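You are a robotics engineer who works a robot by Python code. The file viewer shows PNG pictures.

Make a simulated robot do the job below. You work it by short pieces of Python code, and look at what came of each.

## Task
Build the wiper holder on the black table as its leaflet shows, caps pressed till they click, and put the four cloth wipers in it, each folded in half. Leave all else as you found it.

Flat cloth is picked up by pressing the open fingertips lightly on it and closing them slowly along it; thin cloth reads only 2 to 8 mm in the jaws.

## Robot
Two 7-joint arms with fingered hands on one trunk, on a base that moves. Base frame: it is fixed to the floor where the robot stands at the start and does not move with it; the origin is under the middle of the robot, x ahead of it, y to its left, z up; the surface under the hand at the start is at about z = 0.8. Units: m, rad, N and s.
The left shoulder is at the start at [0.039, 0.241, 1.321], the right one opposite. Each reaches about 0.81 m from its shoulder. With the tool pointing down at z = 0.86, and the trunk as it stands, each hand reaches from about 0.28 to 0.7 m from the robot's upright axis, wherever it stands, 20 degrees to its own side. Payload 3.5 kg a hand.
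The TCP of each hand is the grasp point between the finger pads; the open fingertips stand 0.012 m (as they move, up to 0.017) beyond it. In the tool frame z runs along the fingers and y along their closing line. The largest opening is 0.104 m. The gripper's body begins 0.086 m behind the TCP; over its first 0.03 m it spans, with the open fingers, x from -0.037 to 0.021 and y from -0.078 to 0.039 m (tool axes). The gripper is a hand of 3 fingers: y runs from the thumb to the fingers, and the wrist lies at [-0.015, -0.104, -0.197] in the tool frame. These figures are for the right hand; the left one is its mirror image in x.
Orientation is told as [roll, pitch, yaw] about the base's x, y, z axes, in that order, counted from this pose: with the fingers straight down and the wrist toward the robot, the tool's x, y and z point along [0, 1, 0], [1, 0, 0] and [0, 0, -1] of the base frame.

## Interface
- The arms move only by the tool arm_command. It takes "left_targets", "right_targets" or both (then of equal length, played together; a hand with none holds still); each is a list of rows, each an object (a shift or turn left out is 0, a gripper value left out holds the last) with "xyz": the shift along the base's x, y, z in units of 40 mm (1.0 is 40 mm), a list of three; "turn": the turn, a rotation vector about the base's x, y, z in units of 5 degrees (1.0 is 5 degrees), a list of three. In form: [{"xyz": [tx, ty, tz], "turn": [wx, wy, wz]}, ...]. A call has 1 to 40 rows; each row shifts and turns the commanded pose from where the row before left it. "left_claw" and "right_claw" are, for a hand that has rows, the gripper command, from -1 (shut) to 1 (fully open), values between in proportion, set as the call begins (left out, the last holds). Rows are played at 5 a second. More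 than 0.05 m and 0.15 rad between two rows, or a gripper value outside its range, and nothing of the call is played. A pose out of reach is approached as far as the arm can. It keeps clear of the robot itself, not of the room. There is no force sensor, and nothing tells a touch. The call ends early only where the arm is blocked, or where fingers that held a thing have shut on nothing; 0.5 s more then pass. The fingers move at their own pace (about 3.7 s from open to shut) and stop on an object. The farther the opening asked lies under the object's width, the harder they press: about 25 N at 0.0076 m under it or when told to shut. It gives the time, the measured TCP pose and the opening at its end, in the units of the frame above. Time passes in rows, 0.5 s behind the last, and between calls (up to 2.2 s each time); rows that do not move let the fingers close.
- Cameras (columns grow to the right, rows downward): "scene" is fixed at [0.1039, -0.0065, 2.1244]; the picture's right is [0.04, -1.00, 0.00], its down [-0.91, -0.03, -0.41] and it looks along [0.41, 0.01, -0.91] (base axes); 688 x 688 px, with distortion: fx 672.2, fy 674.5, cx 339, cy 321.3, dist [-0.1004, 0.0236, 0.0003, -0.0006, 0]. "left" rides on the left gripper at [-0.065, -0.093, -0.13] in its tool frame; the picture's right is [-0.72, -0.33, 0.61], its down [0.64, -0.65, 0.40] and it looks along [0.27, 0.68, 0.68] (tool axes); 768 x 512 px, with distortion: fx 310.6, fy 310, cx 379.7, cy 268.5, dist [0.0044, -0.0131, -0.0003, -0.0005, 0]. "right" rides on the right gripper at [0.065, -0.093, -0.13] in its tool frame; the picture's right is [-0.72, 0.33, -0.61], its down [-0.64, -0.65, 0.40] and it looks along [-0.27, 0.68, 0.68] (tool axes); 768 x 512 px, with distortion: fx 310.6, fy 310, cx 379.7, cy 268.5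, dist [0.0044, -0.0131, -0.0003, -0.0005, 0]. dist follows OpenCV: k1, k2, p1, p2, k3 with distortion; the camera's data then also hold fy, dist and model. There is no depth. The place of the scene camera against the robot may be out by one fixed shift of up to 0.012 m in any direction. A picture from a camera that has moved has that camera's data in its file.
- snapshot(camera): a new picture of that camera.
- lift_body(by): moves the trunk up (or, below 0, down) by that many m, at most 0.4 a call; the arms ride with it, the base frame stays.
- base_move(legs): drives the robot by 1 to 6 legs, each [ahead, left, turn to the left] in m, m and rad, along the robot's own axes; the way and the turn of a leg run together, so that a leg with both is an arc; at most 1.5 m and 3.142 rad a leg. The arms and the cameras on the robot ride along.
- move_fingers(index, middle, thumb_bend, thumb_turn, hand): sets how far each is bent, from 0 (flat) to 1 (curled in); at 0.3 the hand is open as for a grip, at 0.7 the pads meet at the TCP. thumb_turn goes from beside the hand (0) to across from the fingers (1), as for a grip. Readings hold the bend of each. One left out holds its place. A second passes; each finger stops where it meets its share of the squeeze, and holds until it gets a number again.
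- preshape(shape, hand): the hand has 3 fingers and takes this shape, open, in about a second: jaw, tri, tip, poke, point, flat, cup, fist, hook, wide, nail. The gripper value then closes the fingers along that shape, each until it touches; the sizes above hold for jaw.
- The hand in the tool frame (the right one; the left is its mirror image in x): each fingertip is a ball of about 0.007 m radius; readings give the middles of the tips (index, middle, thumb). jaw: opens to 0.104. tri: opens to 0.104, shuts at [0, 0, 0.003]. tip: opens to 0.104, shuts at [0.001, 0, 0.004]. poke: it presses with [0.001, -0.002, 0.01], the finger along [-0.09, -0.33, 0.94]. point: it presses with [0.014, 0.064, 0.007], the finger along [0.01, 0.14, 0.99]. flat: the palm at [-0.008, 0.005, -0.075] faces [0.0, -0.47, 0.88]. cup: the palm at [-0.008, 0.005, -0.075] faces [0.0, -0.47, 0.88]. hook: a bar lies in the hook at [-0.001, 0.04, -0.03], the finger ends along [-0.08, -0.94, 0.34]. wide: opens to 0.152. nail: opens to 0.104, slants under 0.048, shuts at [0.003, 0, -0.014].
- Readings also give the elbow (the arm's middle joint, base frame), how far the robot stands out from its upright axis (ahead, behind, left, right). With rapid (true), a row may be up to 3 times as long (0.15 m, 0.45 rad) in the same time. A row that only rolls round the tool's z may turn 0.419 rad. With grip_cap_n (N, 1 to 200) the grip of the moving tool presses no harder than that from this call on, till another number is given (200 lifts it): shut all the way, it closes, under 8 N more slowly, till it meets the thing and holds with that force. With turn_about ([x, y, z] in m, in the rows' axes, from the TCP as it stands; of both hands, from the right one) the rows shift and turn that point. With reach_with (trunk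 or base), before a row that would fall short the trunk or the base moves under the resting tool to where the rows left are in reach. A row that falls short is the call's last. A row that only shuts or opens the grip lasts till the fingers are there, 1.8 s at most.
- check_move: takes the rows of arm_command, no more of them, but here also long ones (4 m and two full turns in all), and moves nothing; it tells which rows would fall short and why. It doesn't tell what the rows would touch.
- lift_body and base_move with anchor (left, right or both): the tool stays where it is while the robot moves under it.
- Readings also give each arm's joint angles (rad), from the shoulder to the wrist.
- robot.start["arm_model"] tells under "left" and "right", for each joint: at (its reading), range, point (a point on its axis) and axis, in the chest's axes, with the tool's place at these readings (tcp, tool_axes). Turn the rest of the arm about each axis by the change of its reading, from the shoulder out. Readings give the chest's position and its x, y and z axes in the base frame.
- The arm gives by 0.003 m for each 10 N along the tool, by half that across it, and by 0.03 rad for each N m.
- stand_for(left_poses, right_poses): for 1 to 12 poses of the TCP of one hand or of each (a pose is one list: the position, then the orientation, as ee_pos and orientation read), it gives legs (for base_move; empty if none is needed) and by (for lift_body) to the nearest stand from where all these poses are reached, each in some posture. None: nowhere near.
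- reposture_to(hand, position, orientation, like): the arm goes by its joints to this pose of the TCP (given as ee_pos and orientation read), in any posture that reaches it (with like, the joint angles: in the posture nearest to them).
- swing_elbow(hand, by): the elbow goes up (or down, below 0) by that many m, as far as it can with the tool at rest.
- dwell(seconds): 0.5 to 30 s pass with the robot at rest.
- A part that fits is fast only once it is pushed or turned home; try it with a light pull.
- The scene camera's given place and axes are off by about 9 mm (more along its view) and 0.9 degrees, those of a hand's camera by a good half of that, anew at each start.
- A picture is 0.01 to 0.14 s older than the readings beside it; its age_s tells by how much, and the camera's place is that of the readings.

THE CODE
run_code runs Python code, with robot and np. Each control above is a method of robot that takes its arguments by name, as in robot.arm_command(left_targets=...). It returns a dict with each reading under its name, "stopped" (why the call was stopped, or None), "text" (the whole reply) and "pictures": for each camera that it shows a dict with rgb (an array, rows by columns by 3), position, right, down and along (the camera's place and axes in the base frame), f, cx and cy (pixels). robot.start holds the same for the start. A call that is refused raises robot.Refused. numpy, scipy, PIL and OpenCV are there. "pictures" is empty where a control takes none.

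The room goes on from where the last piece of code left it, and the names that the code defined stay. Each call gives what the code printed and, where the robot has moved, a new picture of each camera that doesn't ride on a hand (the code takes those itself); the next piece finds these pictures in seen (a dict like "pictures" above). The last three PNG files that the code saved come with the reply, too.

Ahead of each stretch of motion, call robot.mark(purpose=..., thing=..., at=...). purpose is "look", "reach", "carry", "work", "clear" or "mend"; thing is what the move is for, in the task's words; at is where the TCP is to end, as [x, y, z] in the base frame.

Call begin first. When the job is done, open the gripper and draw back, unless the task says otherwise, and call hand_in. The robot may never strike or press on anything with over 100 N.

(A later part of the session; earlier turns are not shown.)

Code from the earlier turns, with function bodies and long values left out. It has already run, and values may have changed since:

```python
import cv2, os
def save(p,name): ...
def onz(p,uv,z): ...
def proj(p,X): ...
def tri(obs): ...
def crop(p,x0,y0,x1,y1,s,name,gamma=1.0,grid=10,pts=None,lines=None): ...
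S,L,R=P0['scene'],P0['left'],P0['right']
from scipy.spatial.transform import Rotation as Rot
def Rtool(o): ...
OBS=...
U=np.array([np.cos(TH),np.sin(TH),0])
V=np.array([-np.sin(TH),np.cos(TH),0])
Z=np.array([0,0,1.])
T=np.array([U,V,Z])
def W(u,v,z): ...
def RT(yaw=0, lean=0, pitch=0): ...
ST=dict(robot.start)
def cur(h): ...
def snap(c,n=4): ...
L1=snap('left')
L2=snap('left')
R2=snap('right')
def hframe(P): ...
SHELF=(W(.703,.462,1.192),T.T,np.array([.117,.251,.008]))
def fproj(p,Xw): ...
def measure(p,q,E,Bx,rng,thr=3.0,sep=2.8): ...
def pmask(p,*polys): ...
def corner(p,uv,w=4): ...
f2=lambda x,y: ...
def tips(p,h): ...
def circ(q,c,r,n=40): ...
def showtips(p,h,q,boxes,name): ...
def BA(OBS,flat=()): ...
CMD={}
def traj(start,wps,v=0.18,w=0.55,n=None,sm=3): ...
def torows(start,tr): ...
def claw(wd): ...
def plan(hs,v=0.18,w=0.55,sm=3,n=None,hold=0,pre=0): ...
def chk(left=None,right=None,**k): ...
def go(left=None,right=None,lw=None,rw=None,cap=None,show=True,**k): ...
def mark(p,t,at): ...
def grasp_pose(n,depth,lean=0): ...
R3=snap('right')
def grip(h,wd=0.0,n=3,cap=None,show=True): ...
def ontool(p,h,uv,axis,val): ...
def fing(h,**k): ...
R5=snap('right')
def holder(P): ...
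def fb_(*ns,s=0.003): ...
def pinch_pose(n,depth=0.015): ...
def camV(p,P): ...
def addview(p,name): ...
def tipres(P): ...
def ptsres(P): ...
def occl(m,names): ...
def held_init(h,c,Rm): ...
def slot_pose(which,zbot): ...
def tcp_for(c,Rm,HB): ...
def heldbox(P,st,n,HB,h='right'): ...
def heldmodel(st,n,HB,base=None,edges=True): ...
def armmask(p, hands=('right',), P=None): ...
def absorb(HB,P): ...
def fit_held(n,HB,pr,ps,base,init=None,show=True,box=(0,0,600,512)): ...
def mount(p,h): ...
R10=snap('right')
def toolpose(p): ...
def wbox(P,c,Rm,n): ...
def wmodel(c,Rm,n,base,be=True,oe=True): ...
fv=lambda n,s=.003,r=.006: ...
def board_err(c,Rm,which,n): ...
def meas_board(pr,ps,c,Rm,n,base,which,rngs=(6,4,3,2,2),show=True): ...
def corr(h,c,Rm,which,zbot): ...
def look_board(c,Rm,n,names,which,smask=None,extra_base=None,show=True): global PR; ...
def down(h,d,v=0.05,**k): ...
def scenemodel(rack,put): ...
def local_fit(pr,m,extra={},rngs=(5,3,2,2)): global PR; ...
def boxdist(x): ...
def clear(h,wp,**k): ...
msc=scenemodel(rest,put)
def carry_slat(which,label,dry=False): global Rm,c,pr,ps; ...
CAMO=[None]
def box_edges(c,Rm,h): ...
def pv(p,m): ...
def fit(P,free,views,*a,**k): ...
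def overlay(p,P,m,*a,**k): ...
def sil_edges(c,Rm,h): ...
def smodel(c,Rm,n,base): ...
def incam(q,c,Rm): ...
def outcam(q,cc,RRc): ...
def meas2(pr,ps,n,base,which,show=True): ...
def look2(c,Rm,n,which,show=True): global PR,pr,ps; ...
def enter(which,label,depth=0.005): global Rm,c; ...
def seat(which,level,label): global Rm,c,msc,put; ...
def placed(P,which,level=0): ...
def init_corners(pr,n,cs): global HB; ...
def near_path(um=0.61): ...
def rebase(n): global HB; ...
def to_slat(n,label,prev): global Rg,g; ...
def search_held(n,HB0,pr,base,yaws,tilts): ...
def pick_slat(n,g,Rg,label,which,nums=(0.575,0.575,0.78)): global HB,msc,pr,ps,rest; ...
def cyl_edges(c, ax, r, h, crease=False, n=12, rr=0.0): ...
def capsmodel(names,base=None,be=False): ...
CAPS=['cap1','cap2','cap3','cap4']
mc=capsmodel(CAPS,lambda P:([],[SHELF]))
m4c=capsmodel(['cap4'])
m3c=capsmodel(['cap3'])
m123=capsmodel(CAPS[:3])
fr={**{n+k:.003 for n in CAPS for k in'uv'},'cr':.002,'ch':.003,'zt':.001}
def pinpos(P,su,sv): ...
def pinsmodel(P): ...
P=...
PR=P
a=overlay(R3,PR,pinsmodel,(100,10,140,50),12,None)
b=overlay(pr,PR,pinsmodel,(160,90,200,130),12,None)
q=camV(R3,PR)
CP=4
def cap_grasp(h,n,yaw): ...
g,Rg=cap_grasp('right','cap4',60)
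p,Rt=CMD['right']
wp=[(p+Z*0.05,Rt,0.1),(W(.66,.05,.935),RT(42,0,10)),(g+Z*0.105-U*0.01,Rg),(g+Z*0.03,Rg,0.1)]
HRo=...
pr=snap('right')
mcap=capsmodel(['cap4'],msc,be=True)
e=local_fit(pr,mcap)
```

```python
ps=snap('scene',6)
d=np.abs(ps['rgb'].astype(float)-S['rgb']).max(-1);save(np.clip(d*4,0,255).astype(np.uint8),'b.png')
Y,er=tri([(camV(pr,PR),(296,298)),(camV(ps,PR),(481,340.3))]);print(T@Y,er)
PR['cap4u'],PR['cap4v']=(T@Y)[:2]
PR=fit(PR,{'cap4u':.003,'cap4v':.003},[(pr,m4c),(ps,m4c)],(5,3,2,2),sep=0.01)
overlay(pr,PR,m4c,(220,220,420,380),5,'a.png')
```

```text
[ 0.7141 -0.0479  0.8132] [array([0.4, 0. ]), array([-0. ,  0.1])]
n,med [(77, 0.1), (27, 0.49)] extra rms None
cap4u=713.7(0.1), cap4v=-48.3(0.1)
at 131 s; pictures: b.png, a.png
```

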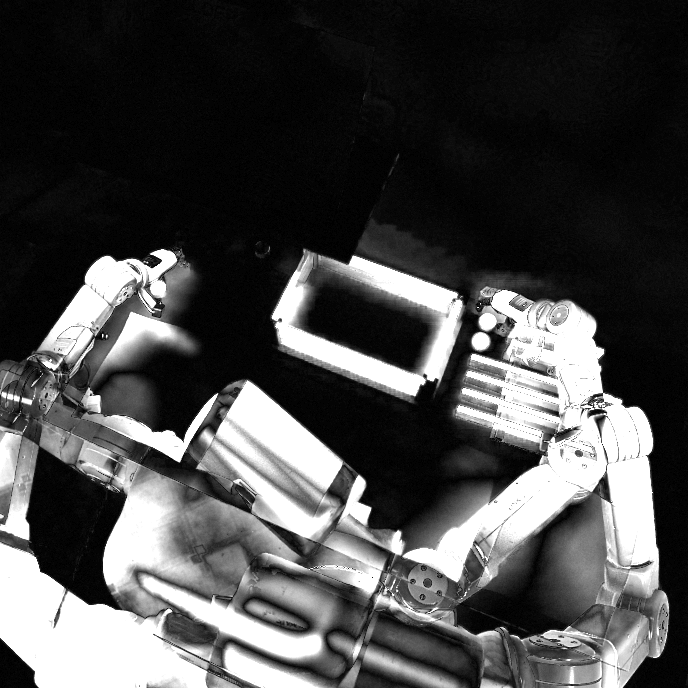

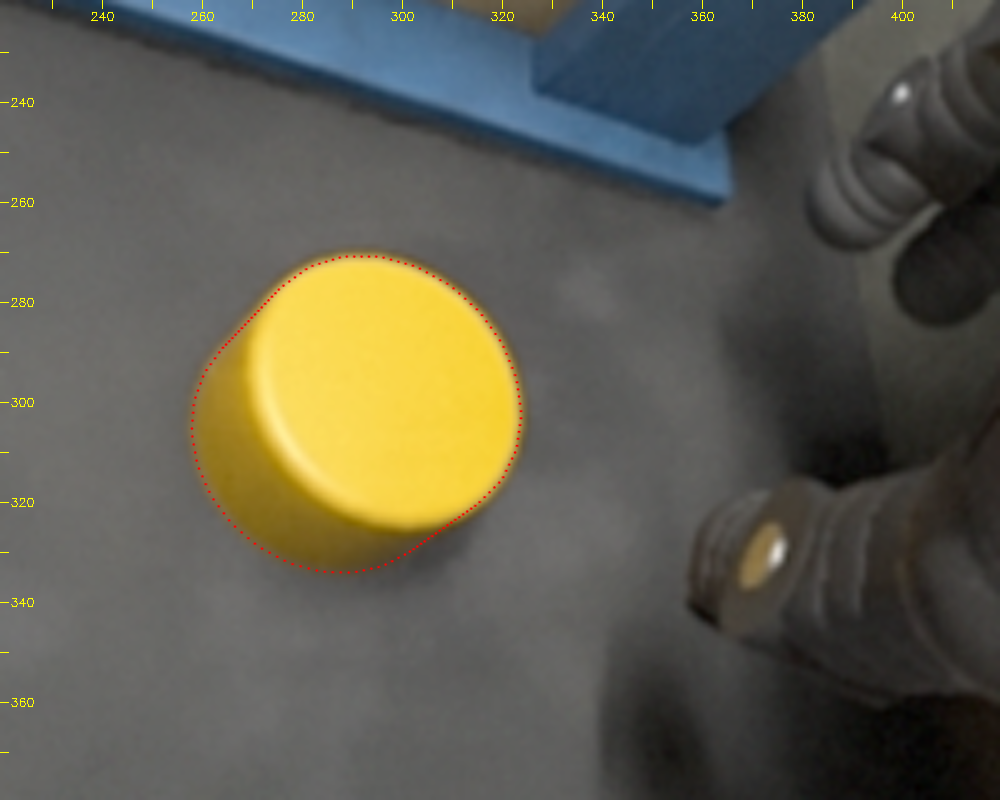

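```python
g,Rg=cap_grasp('right','cap4',60);err=cur('right')[0]-CMD['right'][0];g=g-e-err*[.7,.7,.5];print(T@g)
mark('reach','cap',g)
go(right=[(g+Z*0.026,Rg,0.09),(g+Z*0.018,Rg,0.04),(g,Rg,0.05)],sm=2);print(ST['right_fingertips'])
pr=snap('right');pmask(pr,HRo)
e=local_fit(pr,mcap);overlay(pr,PR,mcap,(250,170,520,400),4,'a.png',0.6)
def tips_w(h,e=0):
    p,Rt=cur(h);return p+e+np.array(ST[h+'_fingertips'])@Rt.T
cc=W(PR['cap4u'],PR['cap4v'],PR['zt']);d=(tips_w('right',e)-cc);print(d@T.T,np.linalg.norm(d[:,:2],axis=1))
```

```text
[ 0.7024 -0.0651  0.8121]
right t 132.7 n 7 uvz [ 0.7016 -0.0639  0.8132] err mm [-0.8  1.2  1.1] rot err deg [ 0.19  0.09 -0.14] w 0.0422 el [ 0.41 -0.27  1.09] q [ 1.68  0.8  -1.8   1.26  2.19 -0.72 -0.93]
[[0.0057, 0.0462, 0.0041], [-0.0109, 0.0463, 0.0049], [-0.0014, -0.0106, 0.0032]]
n,med [(718, 0.62)] extra rms None
V36x0=0.5(0.2), V36x1=-0.8(0.2), V36x2=-0.8(0.2), V36x3=0.9(1.0), V36x4=0.7(0.7), V36x5=1.0(0.9)
[[ 0.007   0.0268  0.0121]
 [ 0.0214  0.0186  0.0112]
 [-0.0153 -0.0258  0.0089]] [0.0277 0.0284 0.03  ]
at 133 s; pictures: scene, a.png
```

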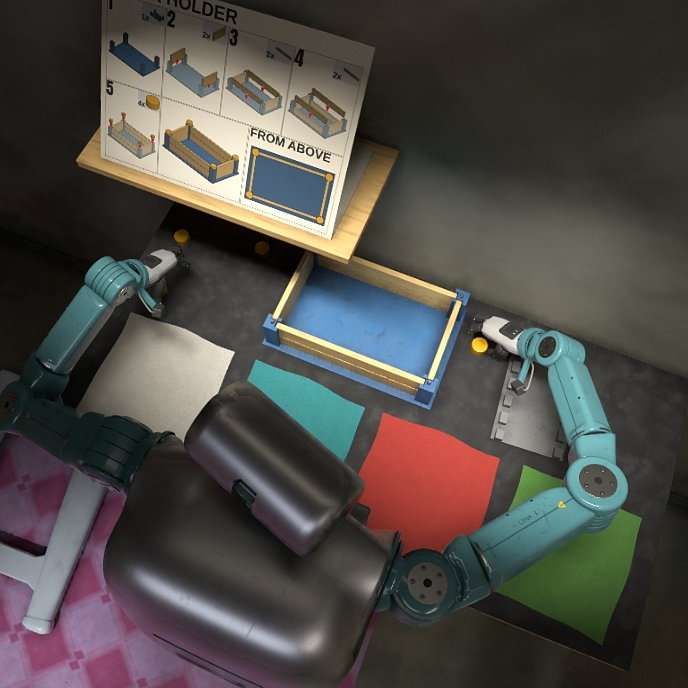

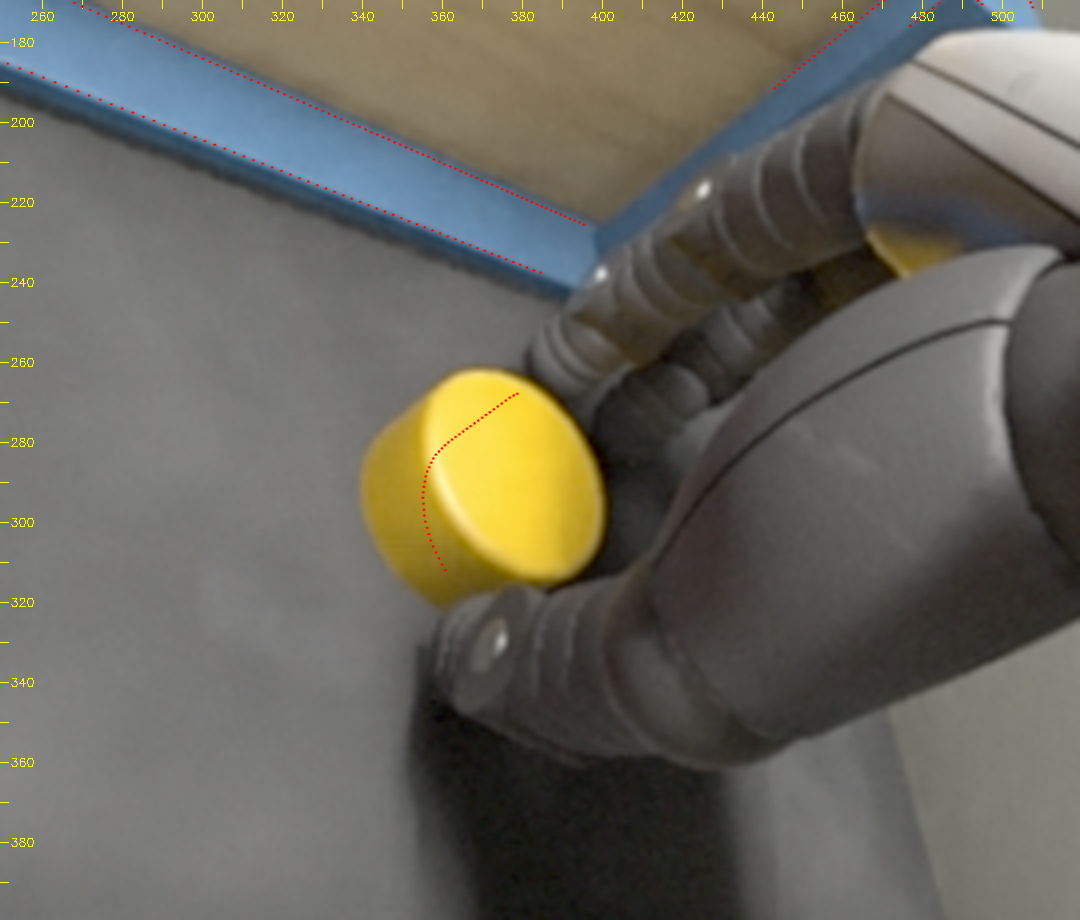

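```python
ps=snap('scene',6)
prn={k:v for k,v in pr.items()};pmask(prn,[(380,250),(400,225),(465,180),(768,205),(768,512),(355,512),(352,325),(372,314),(398,314),(403,300),(400,272),(385,262)])
Y,er=tri([(camV(pr,PR),(377,288)),(camV(ps,PR),(479.5,344.5))]);print(T@Y,er)
PR['cap4u'],PR['cap4v']=(T@onz(camV(pr,PR),(377,288),PR['zt']+PR['ch']))[:2]
for k in range(5):PR['C'+str(k)]=0.
def capfree(c,ax=Z,crease=False):
    def m(P):
        a=ax+U*P['C3']+V*P['C4'];a=a/np.linalg.norm(a)
        return cyl_edges(c+W(P['C0'],P['C1'],P['C2']),a,P['cr'],P['ch'],crease),[]
    return m
FCAP={'C0':.003,'C1':.003,'C2':.003,'C3':.1,'C4':.1}
mf=capfree(W(PR['cap4u'],PR['cap4v'],PR['zt']))
P=fit(PR,FCAP,[(prn,mf),(ps,mf)],(4,3,2,2),sep=0.01);print(PR['cap4u']+P['C0'],PR['cap4v']+P['C1'])
a=overlay(prn,P,mf,(320,240,420,340),7,None);b=overlay(ps,P,mf,(455,310,505,360),14,None);save(np.hstack([a,b]),'a.png')
```

```text
[ 0.7036 -0.0477  0.8134] [array([0.5, 0.2]), array([-0.1,  0.1])]
n,med [(63, 0.15), (28, 0.24)] extra rms None
C0=2.6(0.4), C1=1.8(0.3), C2=-0.8(0.4), C3=11.8(15.2), C4=-8.0(15.9)
0.7031474719906562 -0.04774176216105449
at 133 s; pictures: a.png
```

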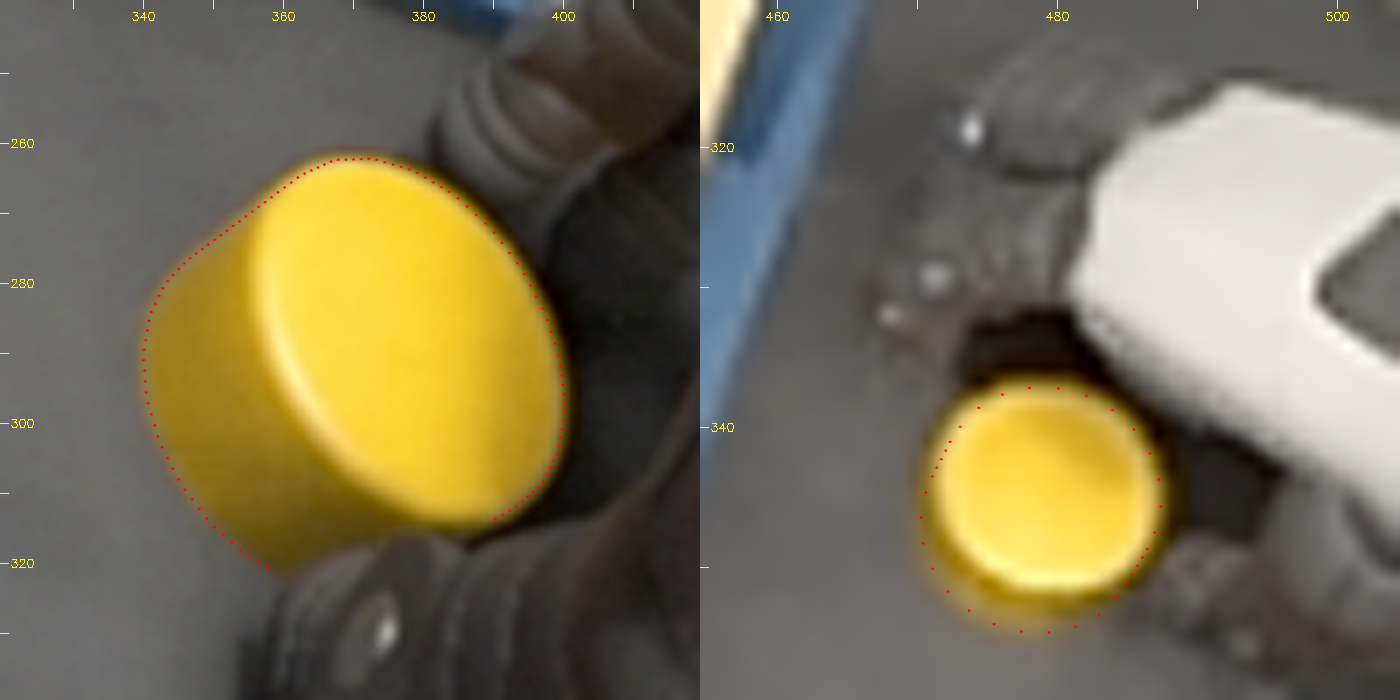

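```python
du=(PR['cap4u']+P['C0'])-0.7137;dv=(PR['cap4v']+P['C1'])+0.0483
PR['cap4u']+=P['C0'];PR['cap4v']+=P['C1']
g=g+U*du+V*dv+Z*0.0008
mark('reach','cap',g)
go(right=[(g,Rg)],n=3,sm=2)
pr=snap('right');pmask(pr,HRo)
e=local_fit(pr,mcap);overlay(pr,PR,mcap,(250,170,520,400),4,'a.png',0.6)
cc=W(PR['cap4u'],PR['cap4v'],PR['zt']);d=(tips_w('right',e)-cc);print(d@T.T,np.linalg.norm(d[:,:2],axis=1))
```

```text
right t 133.8 n 3 uvz [ 0.6906 -0.0634  0.8129] err mm [-1.2  1.1 -0. ] rot err deg [ 0.25  0.18 -0.02] w 0.0403 el [ 0.4  -0.27  1.09] q [ 1.68  0.84 -1.82  1.33  2.16 -0.7  -0.9 ]
n,med [(642, 0.67)] extra rms None
V37x0=0.3(0.2), V37x1=-1.1(0.2), V37x2=-1.3(0.2), V37x3=1.4(1.0), V37x4=1.0(0.9), V37x5=0.2(0.9)
[[ 0.0064  0.0264  0.0113]
 [ 0.0208  0.0182  0.0104]
 [-0.0157 -0.0253  0.0082]] [0.0271 0.0277 0.0298]
at 134 s; pictures: scene, a.png
```

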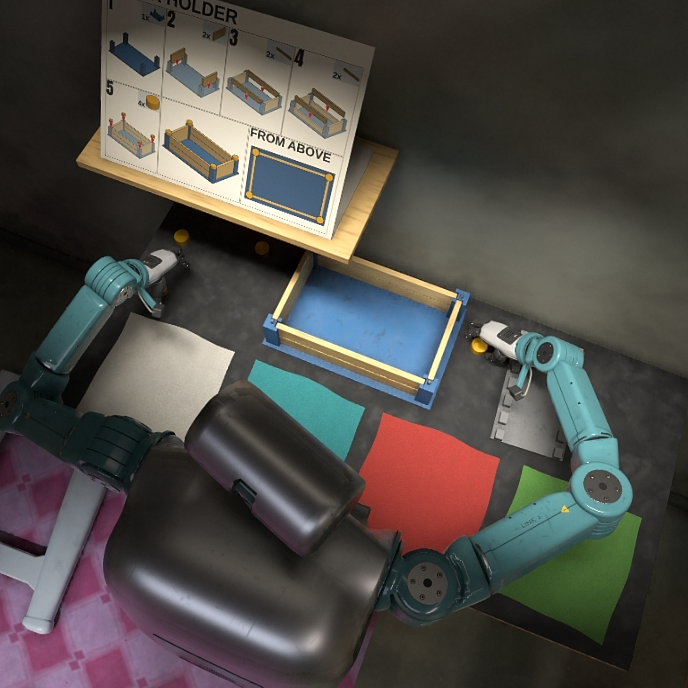

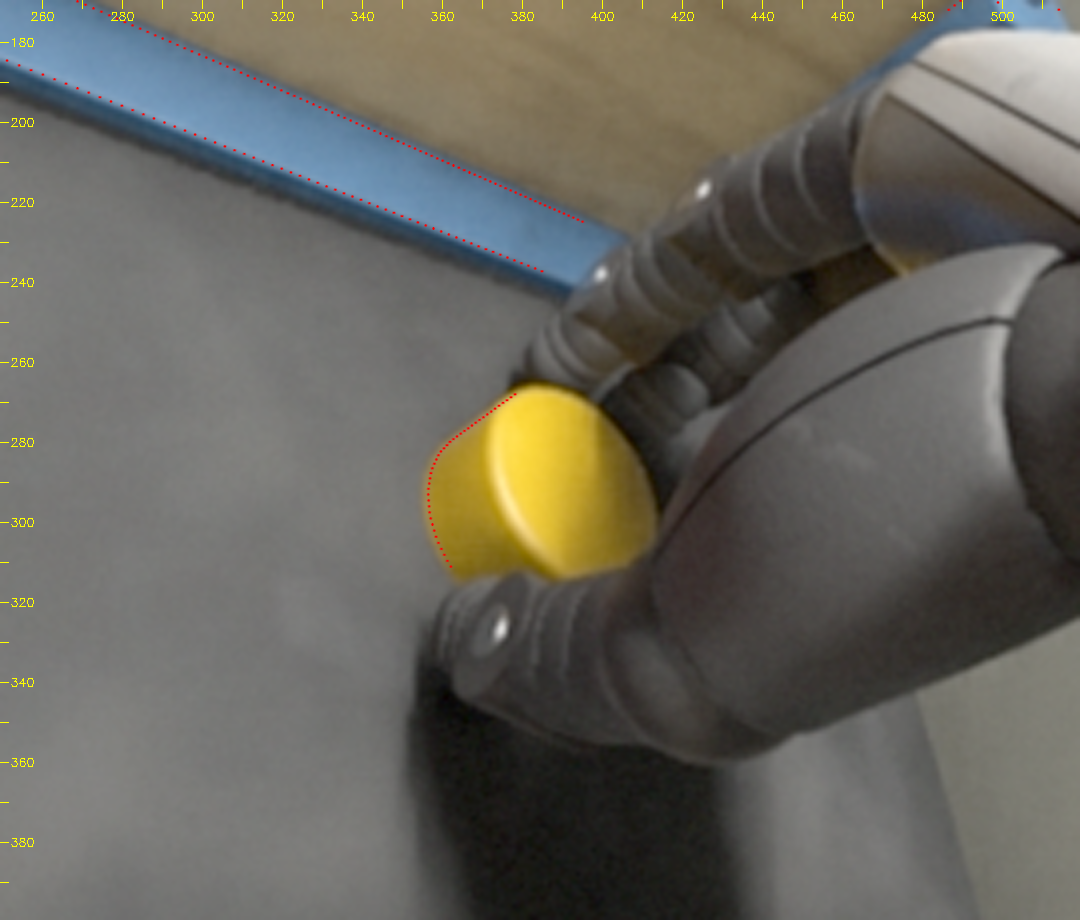

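```python
fing('right',index=0.49,middle=0.49,thumb_bend=0.755)
pin=pinpos(PR,1,-1)
mark('carry','cap',pin+Z*0.025)
go(right=[(g+Z*0.015,Rg,0.05),(g+Z*0.105,Rg,0.14)]);print(ST['right_fingertips'],ST['right_bend'])
pr=snap('right',6);ps=snap('scene',6)
p,Rt=cur('right');c0=p+Rt@(Rg.T@(cc-(g+e)))
mf=capfree(c0)
a=overlay(pr,PR,mf,(330,230,450,350),7,None);cx,cy=proj(camV(ps,PR),c0).astype(int);b=overlay(ps,PR,mf,(cx-30,cy-30,cx+30,cy+30),14,None);save(np.hstack([a,b]),'a.png')
```

```text
right t 134.9 bend [0.48, 0.49, 0.7, 1.0] tips [[0.0064, 0.0363, 0.0039], [-0.0105, 0.0339, 0.0031], [0.0014, -0.0073, 0.0021]] w 0.0281 uvz [ 0.691  -0.0634  0.8127] None
right t 136.7 n 7 uvz [ 0.6905 -0.0637  0.9177] err mm [-1.3  0.9 -0.2] rot err deg [ 0.22  0.14 -0.03] w 0.0281 el [ 0.39 -0.28  1.14] q [ 1.9   0.89 -1.81  1.41  2.14 -0.86 -0.74]
[[0.0069, 0.0359, 0.0041], [-0.01, 0.0347, 0.0033], [0.0014, -0.0073, 0.0021]] [0.48, 0.49, 0.7, 1.0]
at 137 s; pictures: scene, a.png
```

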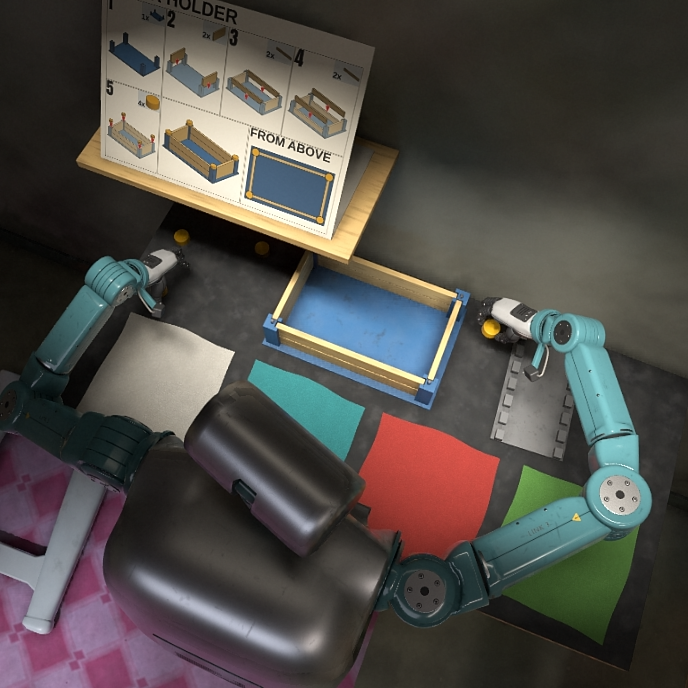

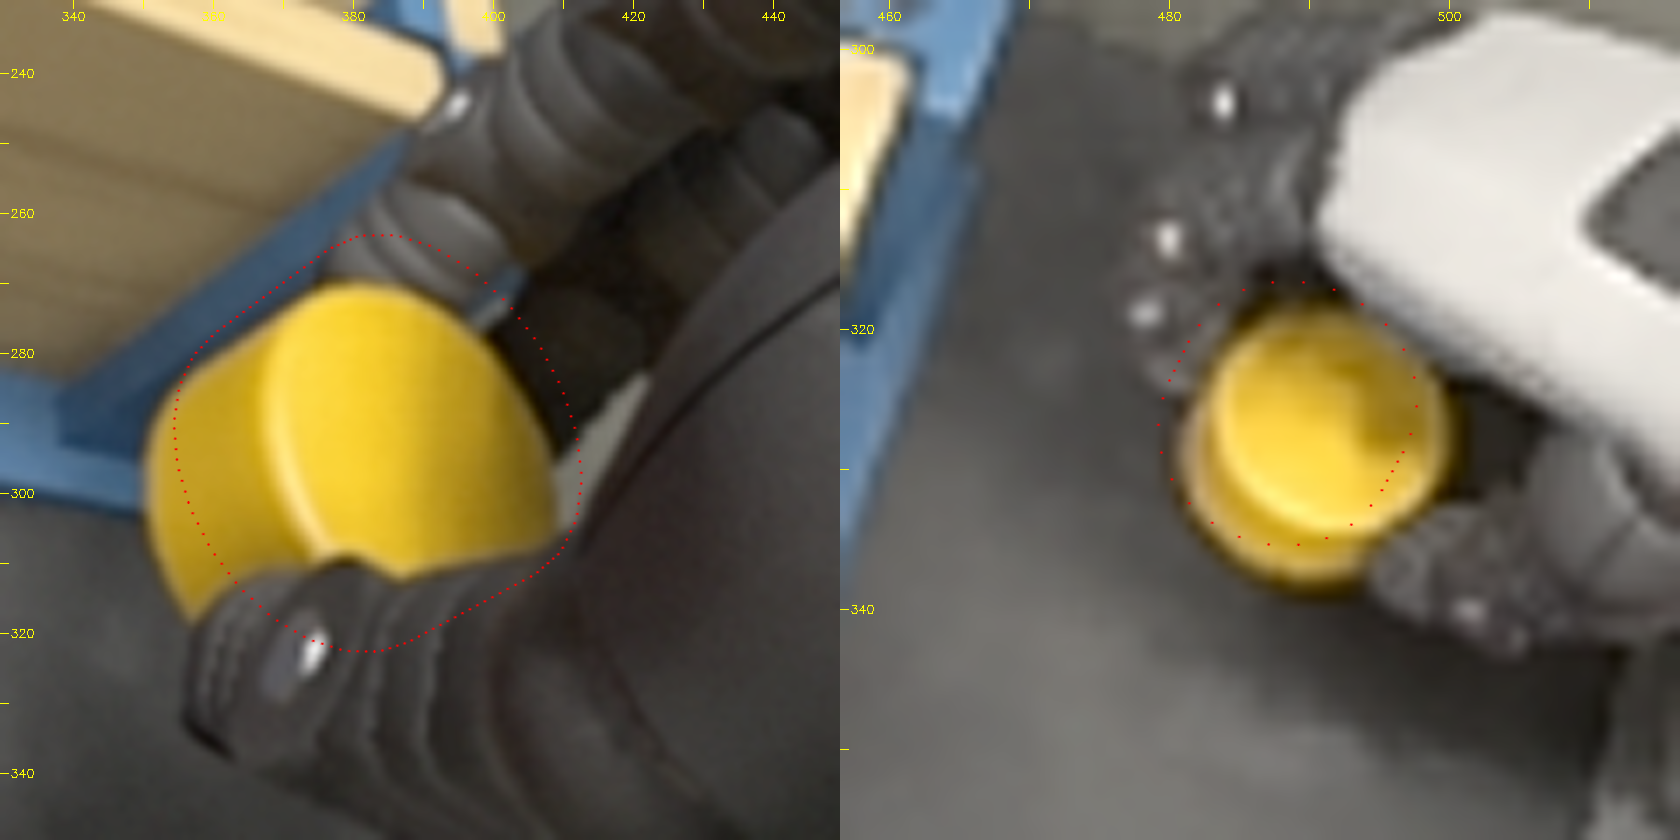

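```python
def circum(h):
    t=np.array(ST[h+'_fingertips']);A=2*(t[1:,:2]-t[0,:2]);b=(t[1:,:2]**2).sum(1)-(t[0,:2]**2).sum();c=np.linalg.solve(A,b);return c,np.linalg.norm(t[0,:2]-c)
print(circum('right'))
def thumbmask(p):
    # dark, unsaturated thumb in front of the cap
    h=p['cam'];q=camV(p,PR);st=p['st'];Rt=Rtool(st[h+'_orientation']);sx=1 if h=='right' else -1
    t=np.array(st[h+'_fingertips'][2]);m=np.zeros(p['rgb'].shape[:2],np.uint8);po=np.array(st[h+'_ee_pos'])
    a=po+Rt@t;b=po+Rt@(t+[0.004*sx,-0.022,-0.022])
    for s in np.linspace(0,1,8):
        uv,ok=fproj(q,circ(q,a*(1-s)+b*s,0.0105+0.001*s,20));cv2.fillConvexPoly(m,uv.astype(np.int32),1)
    po_=[(412,290),(425,262),(470,230),(768,205),(768,512),(655,512),(560,392),(450,370),(400,360)]
    if h=='left':po_=[(762-x,y+6) for x,y in po_]
    cv2.fillPoly(m,[np.array(po_,np.int32)],1);return m
def capfit(pr,ps,c0,ax0=Z,fr=FCAP,usescene=True,show=True,smask=None):
    prn=dict(pr);prn['mask']=thumbmask(pr);psn=dict(ps)
    if smask is not None:psn['mask']=smask
    else: psn.pop('mask',None)
    mf=capfree(c0,ax0);z0={k:0 for k in FCAP};vw=[(prn,mf)]+([(psn,mf)] if usescene else [])
    P=fit(PR,{**fr,'C3':.02,'C4':.02},vw,(6,4),mean=z0,verbose=False,sep=0.01)
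    P=fit(P,fr,vw,(3,2,2),mean=z0,sep=0.01)
    c=c0+W(P['C0'],P['C1'],P['C2']);a=ax0+U*P['C3']+V*P['C4'];a/=np.linalg.norm(a)
    if show:
        cx,cy=proj(camV(pr,PR),c).astype(int);A=overlay(prn,P,mf,(cx-55,cy-70,cx+65,cy+50),7,None,0.6)
        cx,cy=proj(camV(ps,PR),c).astype(int);B=overlay(psn,P,mf,(cx-30,cy-30,cx+30,cy+30),14,None,0.6);save(np.hstack([A,B]),'a.png')
    return c,a
cxy,_=circum('right');c0=p+Rt@np.r_[cxy,0.0125]
c,a=capfit(pr,ps,c0);print(Rt.T@(c-p),Rt.T@a,T@a)
```

```text
(array([-0.0001,  0.0148]), np.float64(0.022191309464642876))
n,med [(46, 0.17), (30, 0.11)] extra rms None
C0=0.2(0.4), C1=-0.6(0.3), C2=-1.9(0.4), C3=1.7(19.4), C4=-37.5(19.7)
[-0.0006  0.0143  0.0143] [-0.0163  0.0403 -0.9991] [ 0.0017 -0.0375  0.9993]
at 137 s; pictures: a.png
```

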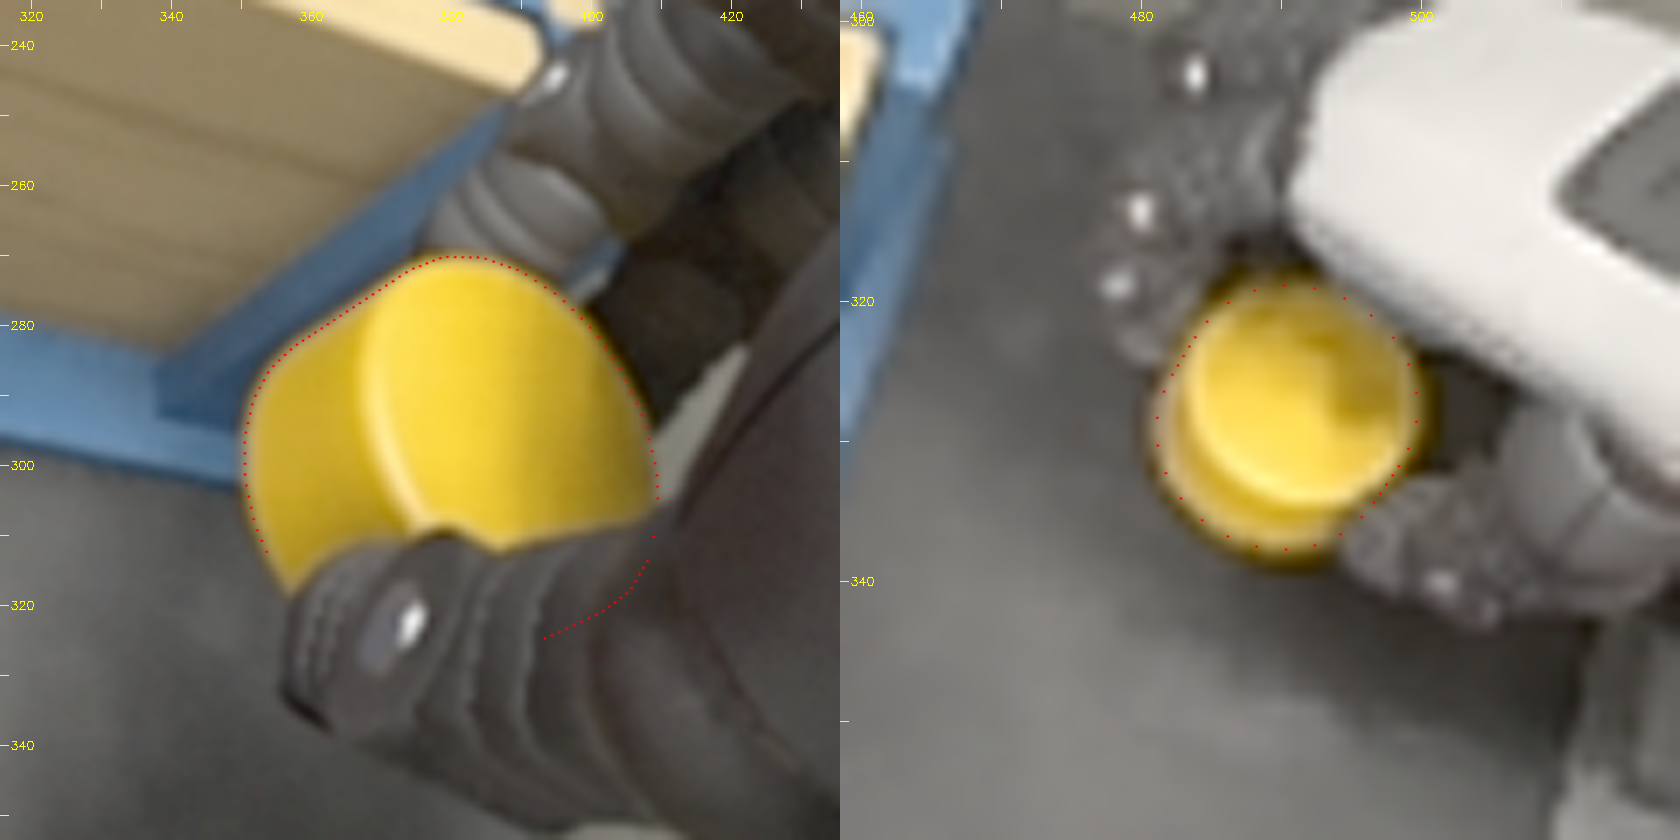

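```python
def rot_to(a,b,f=1.0):
    w=np.cross(a,b);s=np.linalg.norm(w);return Rot.from_rotvec(f*w/max(s,1e-12)*np.arctan2(s,a@b)).as_matrix()
HC=(Rt.T@(c-p),Rt.T@a)
Rp=rot_to(Rg@HC[1],Z,0.6)@Rg
tp=pin+Z*0.0125-Rp@HC[0]-(cur('right')[0]-CMD['right'][0])
wp=[(tp+Z*0.008,Rp),(tp,Rp,0.04)]
clear('right',wp)
mark('carry','cap',tp)
go(right=wp,v=0.12);print(ST['right_fingertips'])
def cap_look(h,pin,usescene=True,show=True,base=None,tight=False):
    global pr,ps,PR
    pr=snap(h,6);ps=snap('scene',6)
    pmask(pr,HRo if h=='right' else [(762-x,y+6) for x,y in HRo]);p,Rt=cur(h);c0=p+Rt@HC[0];a0=Rt@HC[1]
    q=camV(pr,PR);uv,_=fproj(q,circ(q,c0+a0*0.008,0.022));cv2.fillConvexPoly(pr['mask'],uv.astype(np.int32),1)
    e=local_fit(pr,base or msc)
    p0={k:v for k,v in pr.items() if k!='id'};c0,A0=outcam(camV(pr,PR),*incam(camV(p0,PR),c0,np.c_[a0,a0,a0]));a0=A0[:,0]
    fr={'C0':.0007,'C1':.0007,'C2':.0007,'C3':.03,'C4':.03} if tight else FCAP
    c,a=capfit(pr,ps,c0,a0,fr=fr,usescene=usescene,show=show)
    print('cap bottom from post top (u,v,z) mm',np.round(T@(c-pin)*1e3,2),'tilt deg',np.round(np.degrees((T@a)[:2]),1),'shift in hand mm',np.round(T@(c-c0)*1e3,2))
    if show: overlay(pr,PR,base or msc,(0,0,620,512) if h=='right' else (148,0,768,512),2,'b.png',0.6)
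    return c,a
c,a=cap_look('right',pin)
```

```text
right shelf clearance 0.225 at 4 wall 0.018 ik 0.0 wrist end [ 0.7029 -0.0947  1.1053] q [ 1.86  0.56 -1.79  1.1   2.15 -0.87 -0.73]
right t 138.4 n 7 uvz [0.7474 0.0121 0.9135] err mm [-1.3  0.8 -0.1] rot err deg [-0.01 -0.01  0.04] w 0.0281 el [ 0.45 -0.21  1.14] q [ 1.87  0.57 -1.8   1.11  2.15 -0.86 -0.72]
[[0.0069, 0.0359, 0.0041], [-0.01, 0.0347, 0.0033], [0.0014, -0.0073, 0.0021]]
n,med [(1004, 0.36)] extra rms None
V38x0=0.8(0.4), V38x1=0.2(0.2), V38x2=-0.1(0.2), V38x3=-0.8(0.8), V38x4=-1.9(1.4), V38x5=-0.5(0.7)
n,med [(44, 0.1), (29, 0.16)] extra rms None
C0=0.4(0.5), C1=0.3(0.4), C2=-0.4(0.5), C3=-29.0(21.4), C4=-3.6(20.8)
cap bottom from post top (u,v,z) mm [ 1.46  0.67 12.3 ] tilt deg [-1.8 -1. ] shift in hand mm [ 0.39  0.35 -0.42]
at 138 s; pictures: scene, a.png, b.png
```

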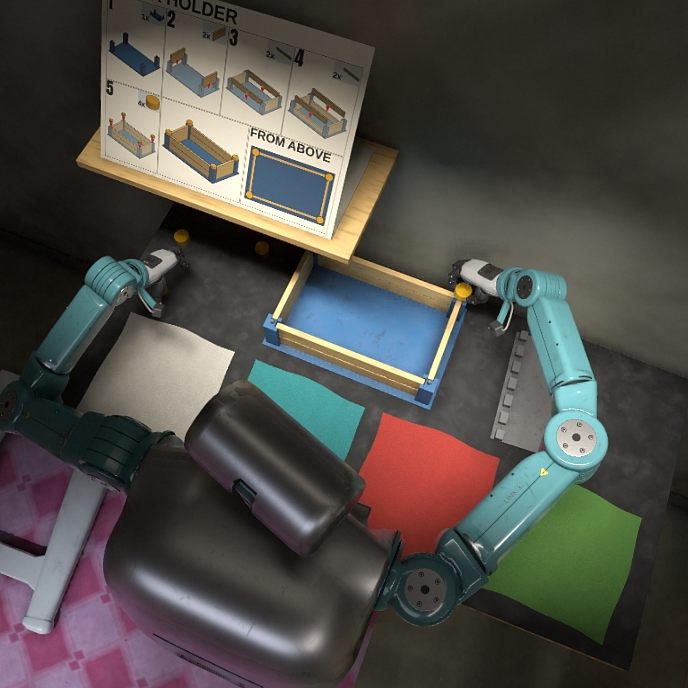

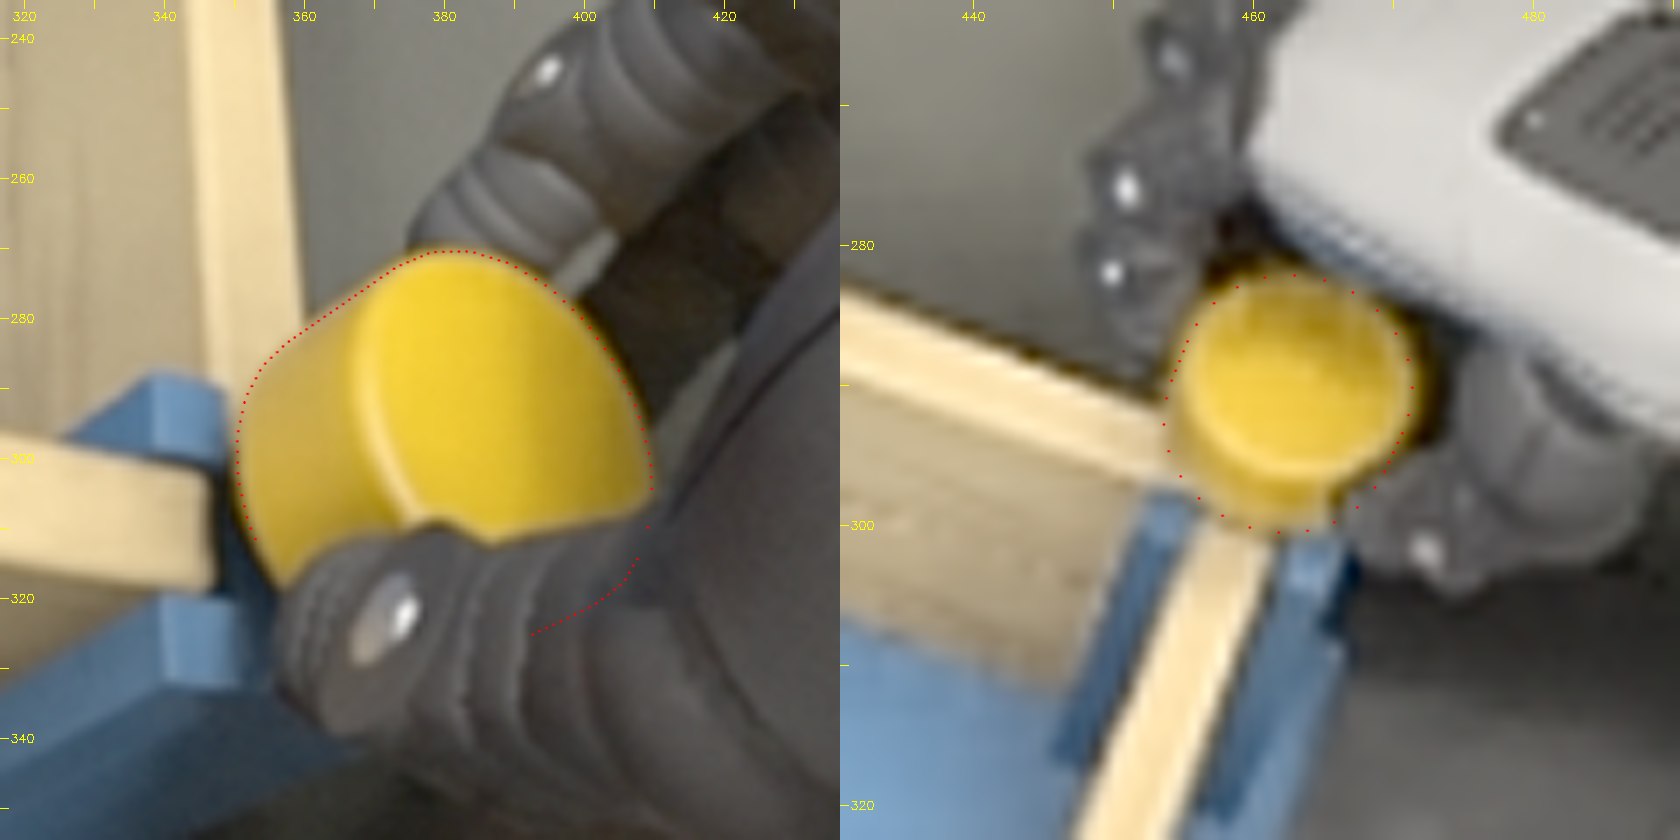

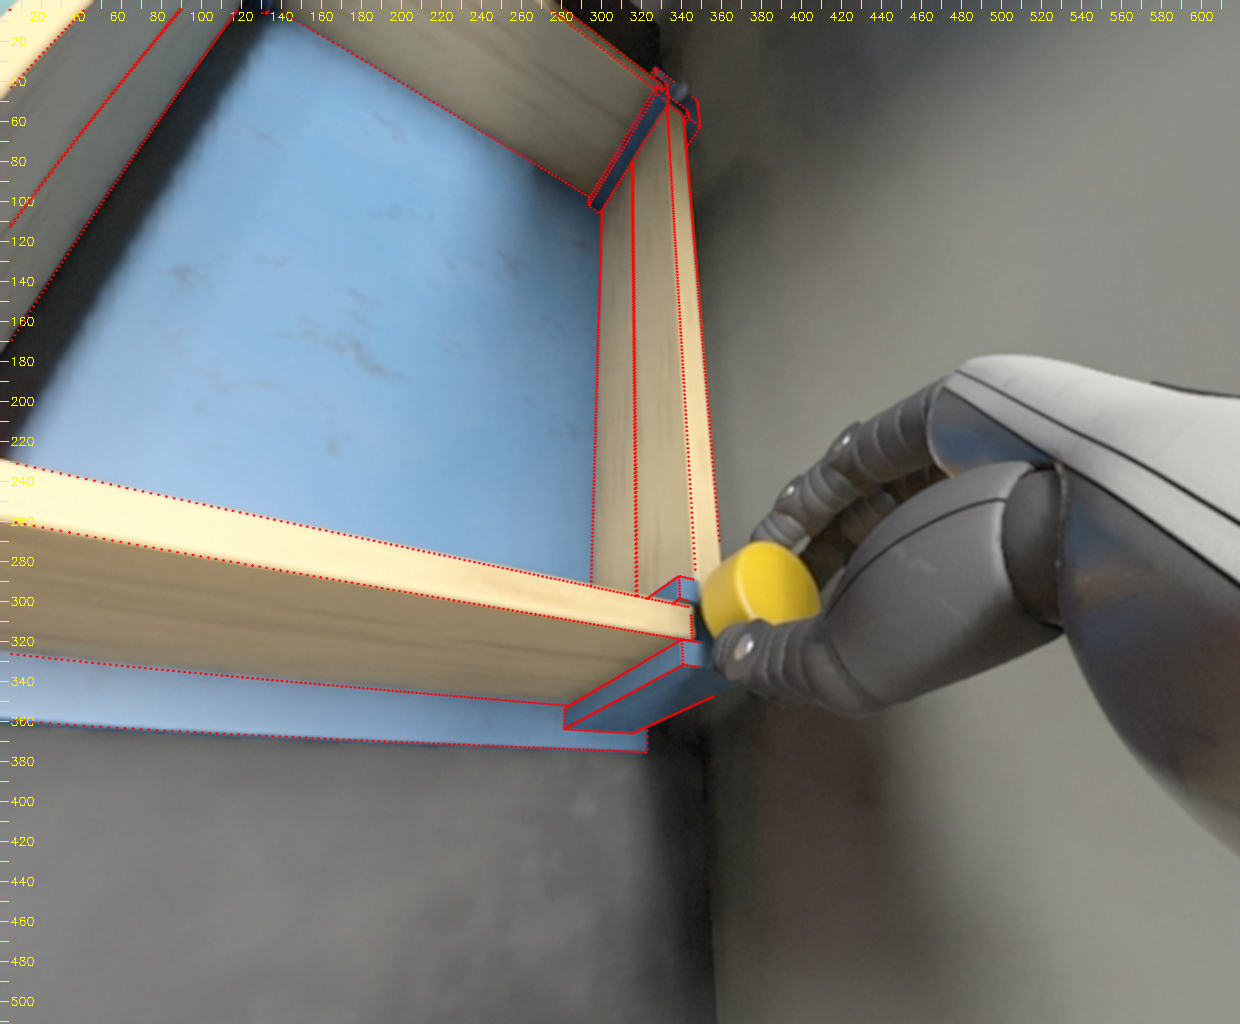

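```python
def cap_lower(h,c,pin,zb,f=0.9):
    p,Rt=CMD[h];d=pin-c;d[:2]*=f;d[2]+=zb
    go(**{h:[(p+d*[1,1,0.15],Rt,0.008),(p+d,Rt,0.02)]},sm=2);print(ST[h+'_fingertips'])
mark('work','cap',CMD['right'][0]-Z*0.012)
cap_lower('right',c,pin,0.002)
c,a=cap_look('right',pin)
```

```text
right t 139.7 n 5 uvz [0.7464 0.0121 0.9029] err mm [-1.   1.5 -0.4] rot err deg [ 0.03 -0.16  0.03] w 0.0281 el [ 0.45 -0.21  1.13] q [ 1.85  0.57 -1.8   1.12  2.14 -0.84 -0.72]
[[0.0069, 0.0351, 0.0031], [-0.01, 0.0347, 0.0033], [0.0014, -0.0073, 0.0021]]
n,med [(982, 0.38)] extra rms None
V39x0=0.3(0.4), V39x1=-0.3(0.2), V39x2=-0.2(0.2), V39x3=-1.2(0.9), V39x4=-1.4(1.4), V39x5=-0.6(0.8)
n,med [(45, 0.14), (28, 0.25)] extra rms None
C0=0.3(0.5), C1=0.4(0.4), C2=-0.4(0.5), C3=-8.2(22.1), C4=-2.6(21.5)
cap bottom from post top (u,v,z) mm [0.   0.17 1.63] tilt deg [-0.7 -0.9] shift in hand mm [ 0.33  0.44 -0.39]
at 140 s; pictures: scene, a.png, b.png
```

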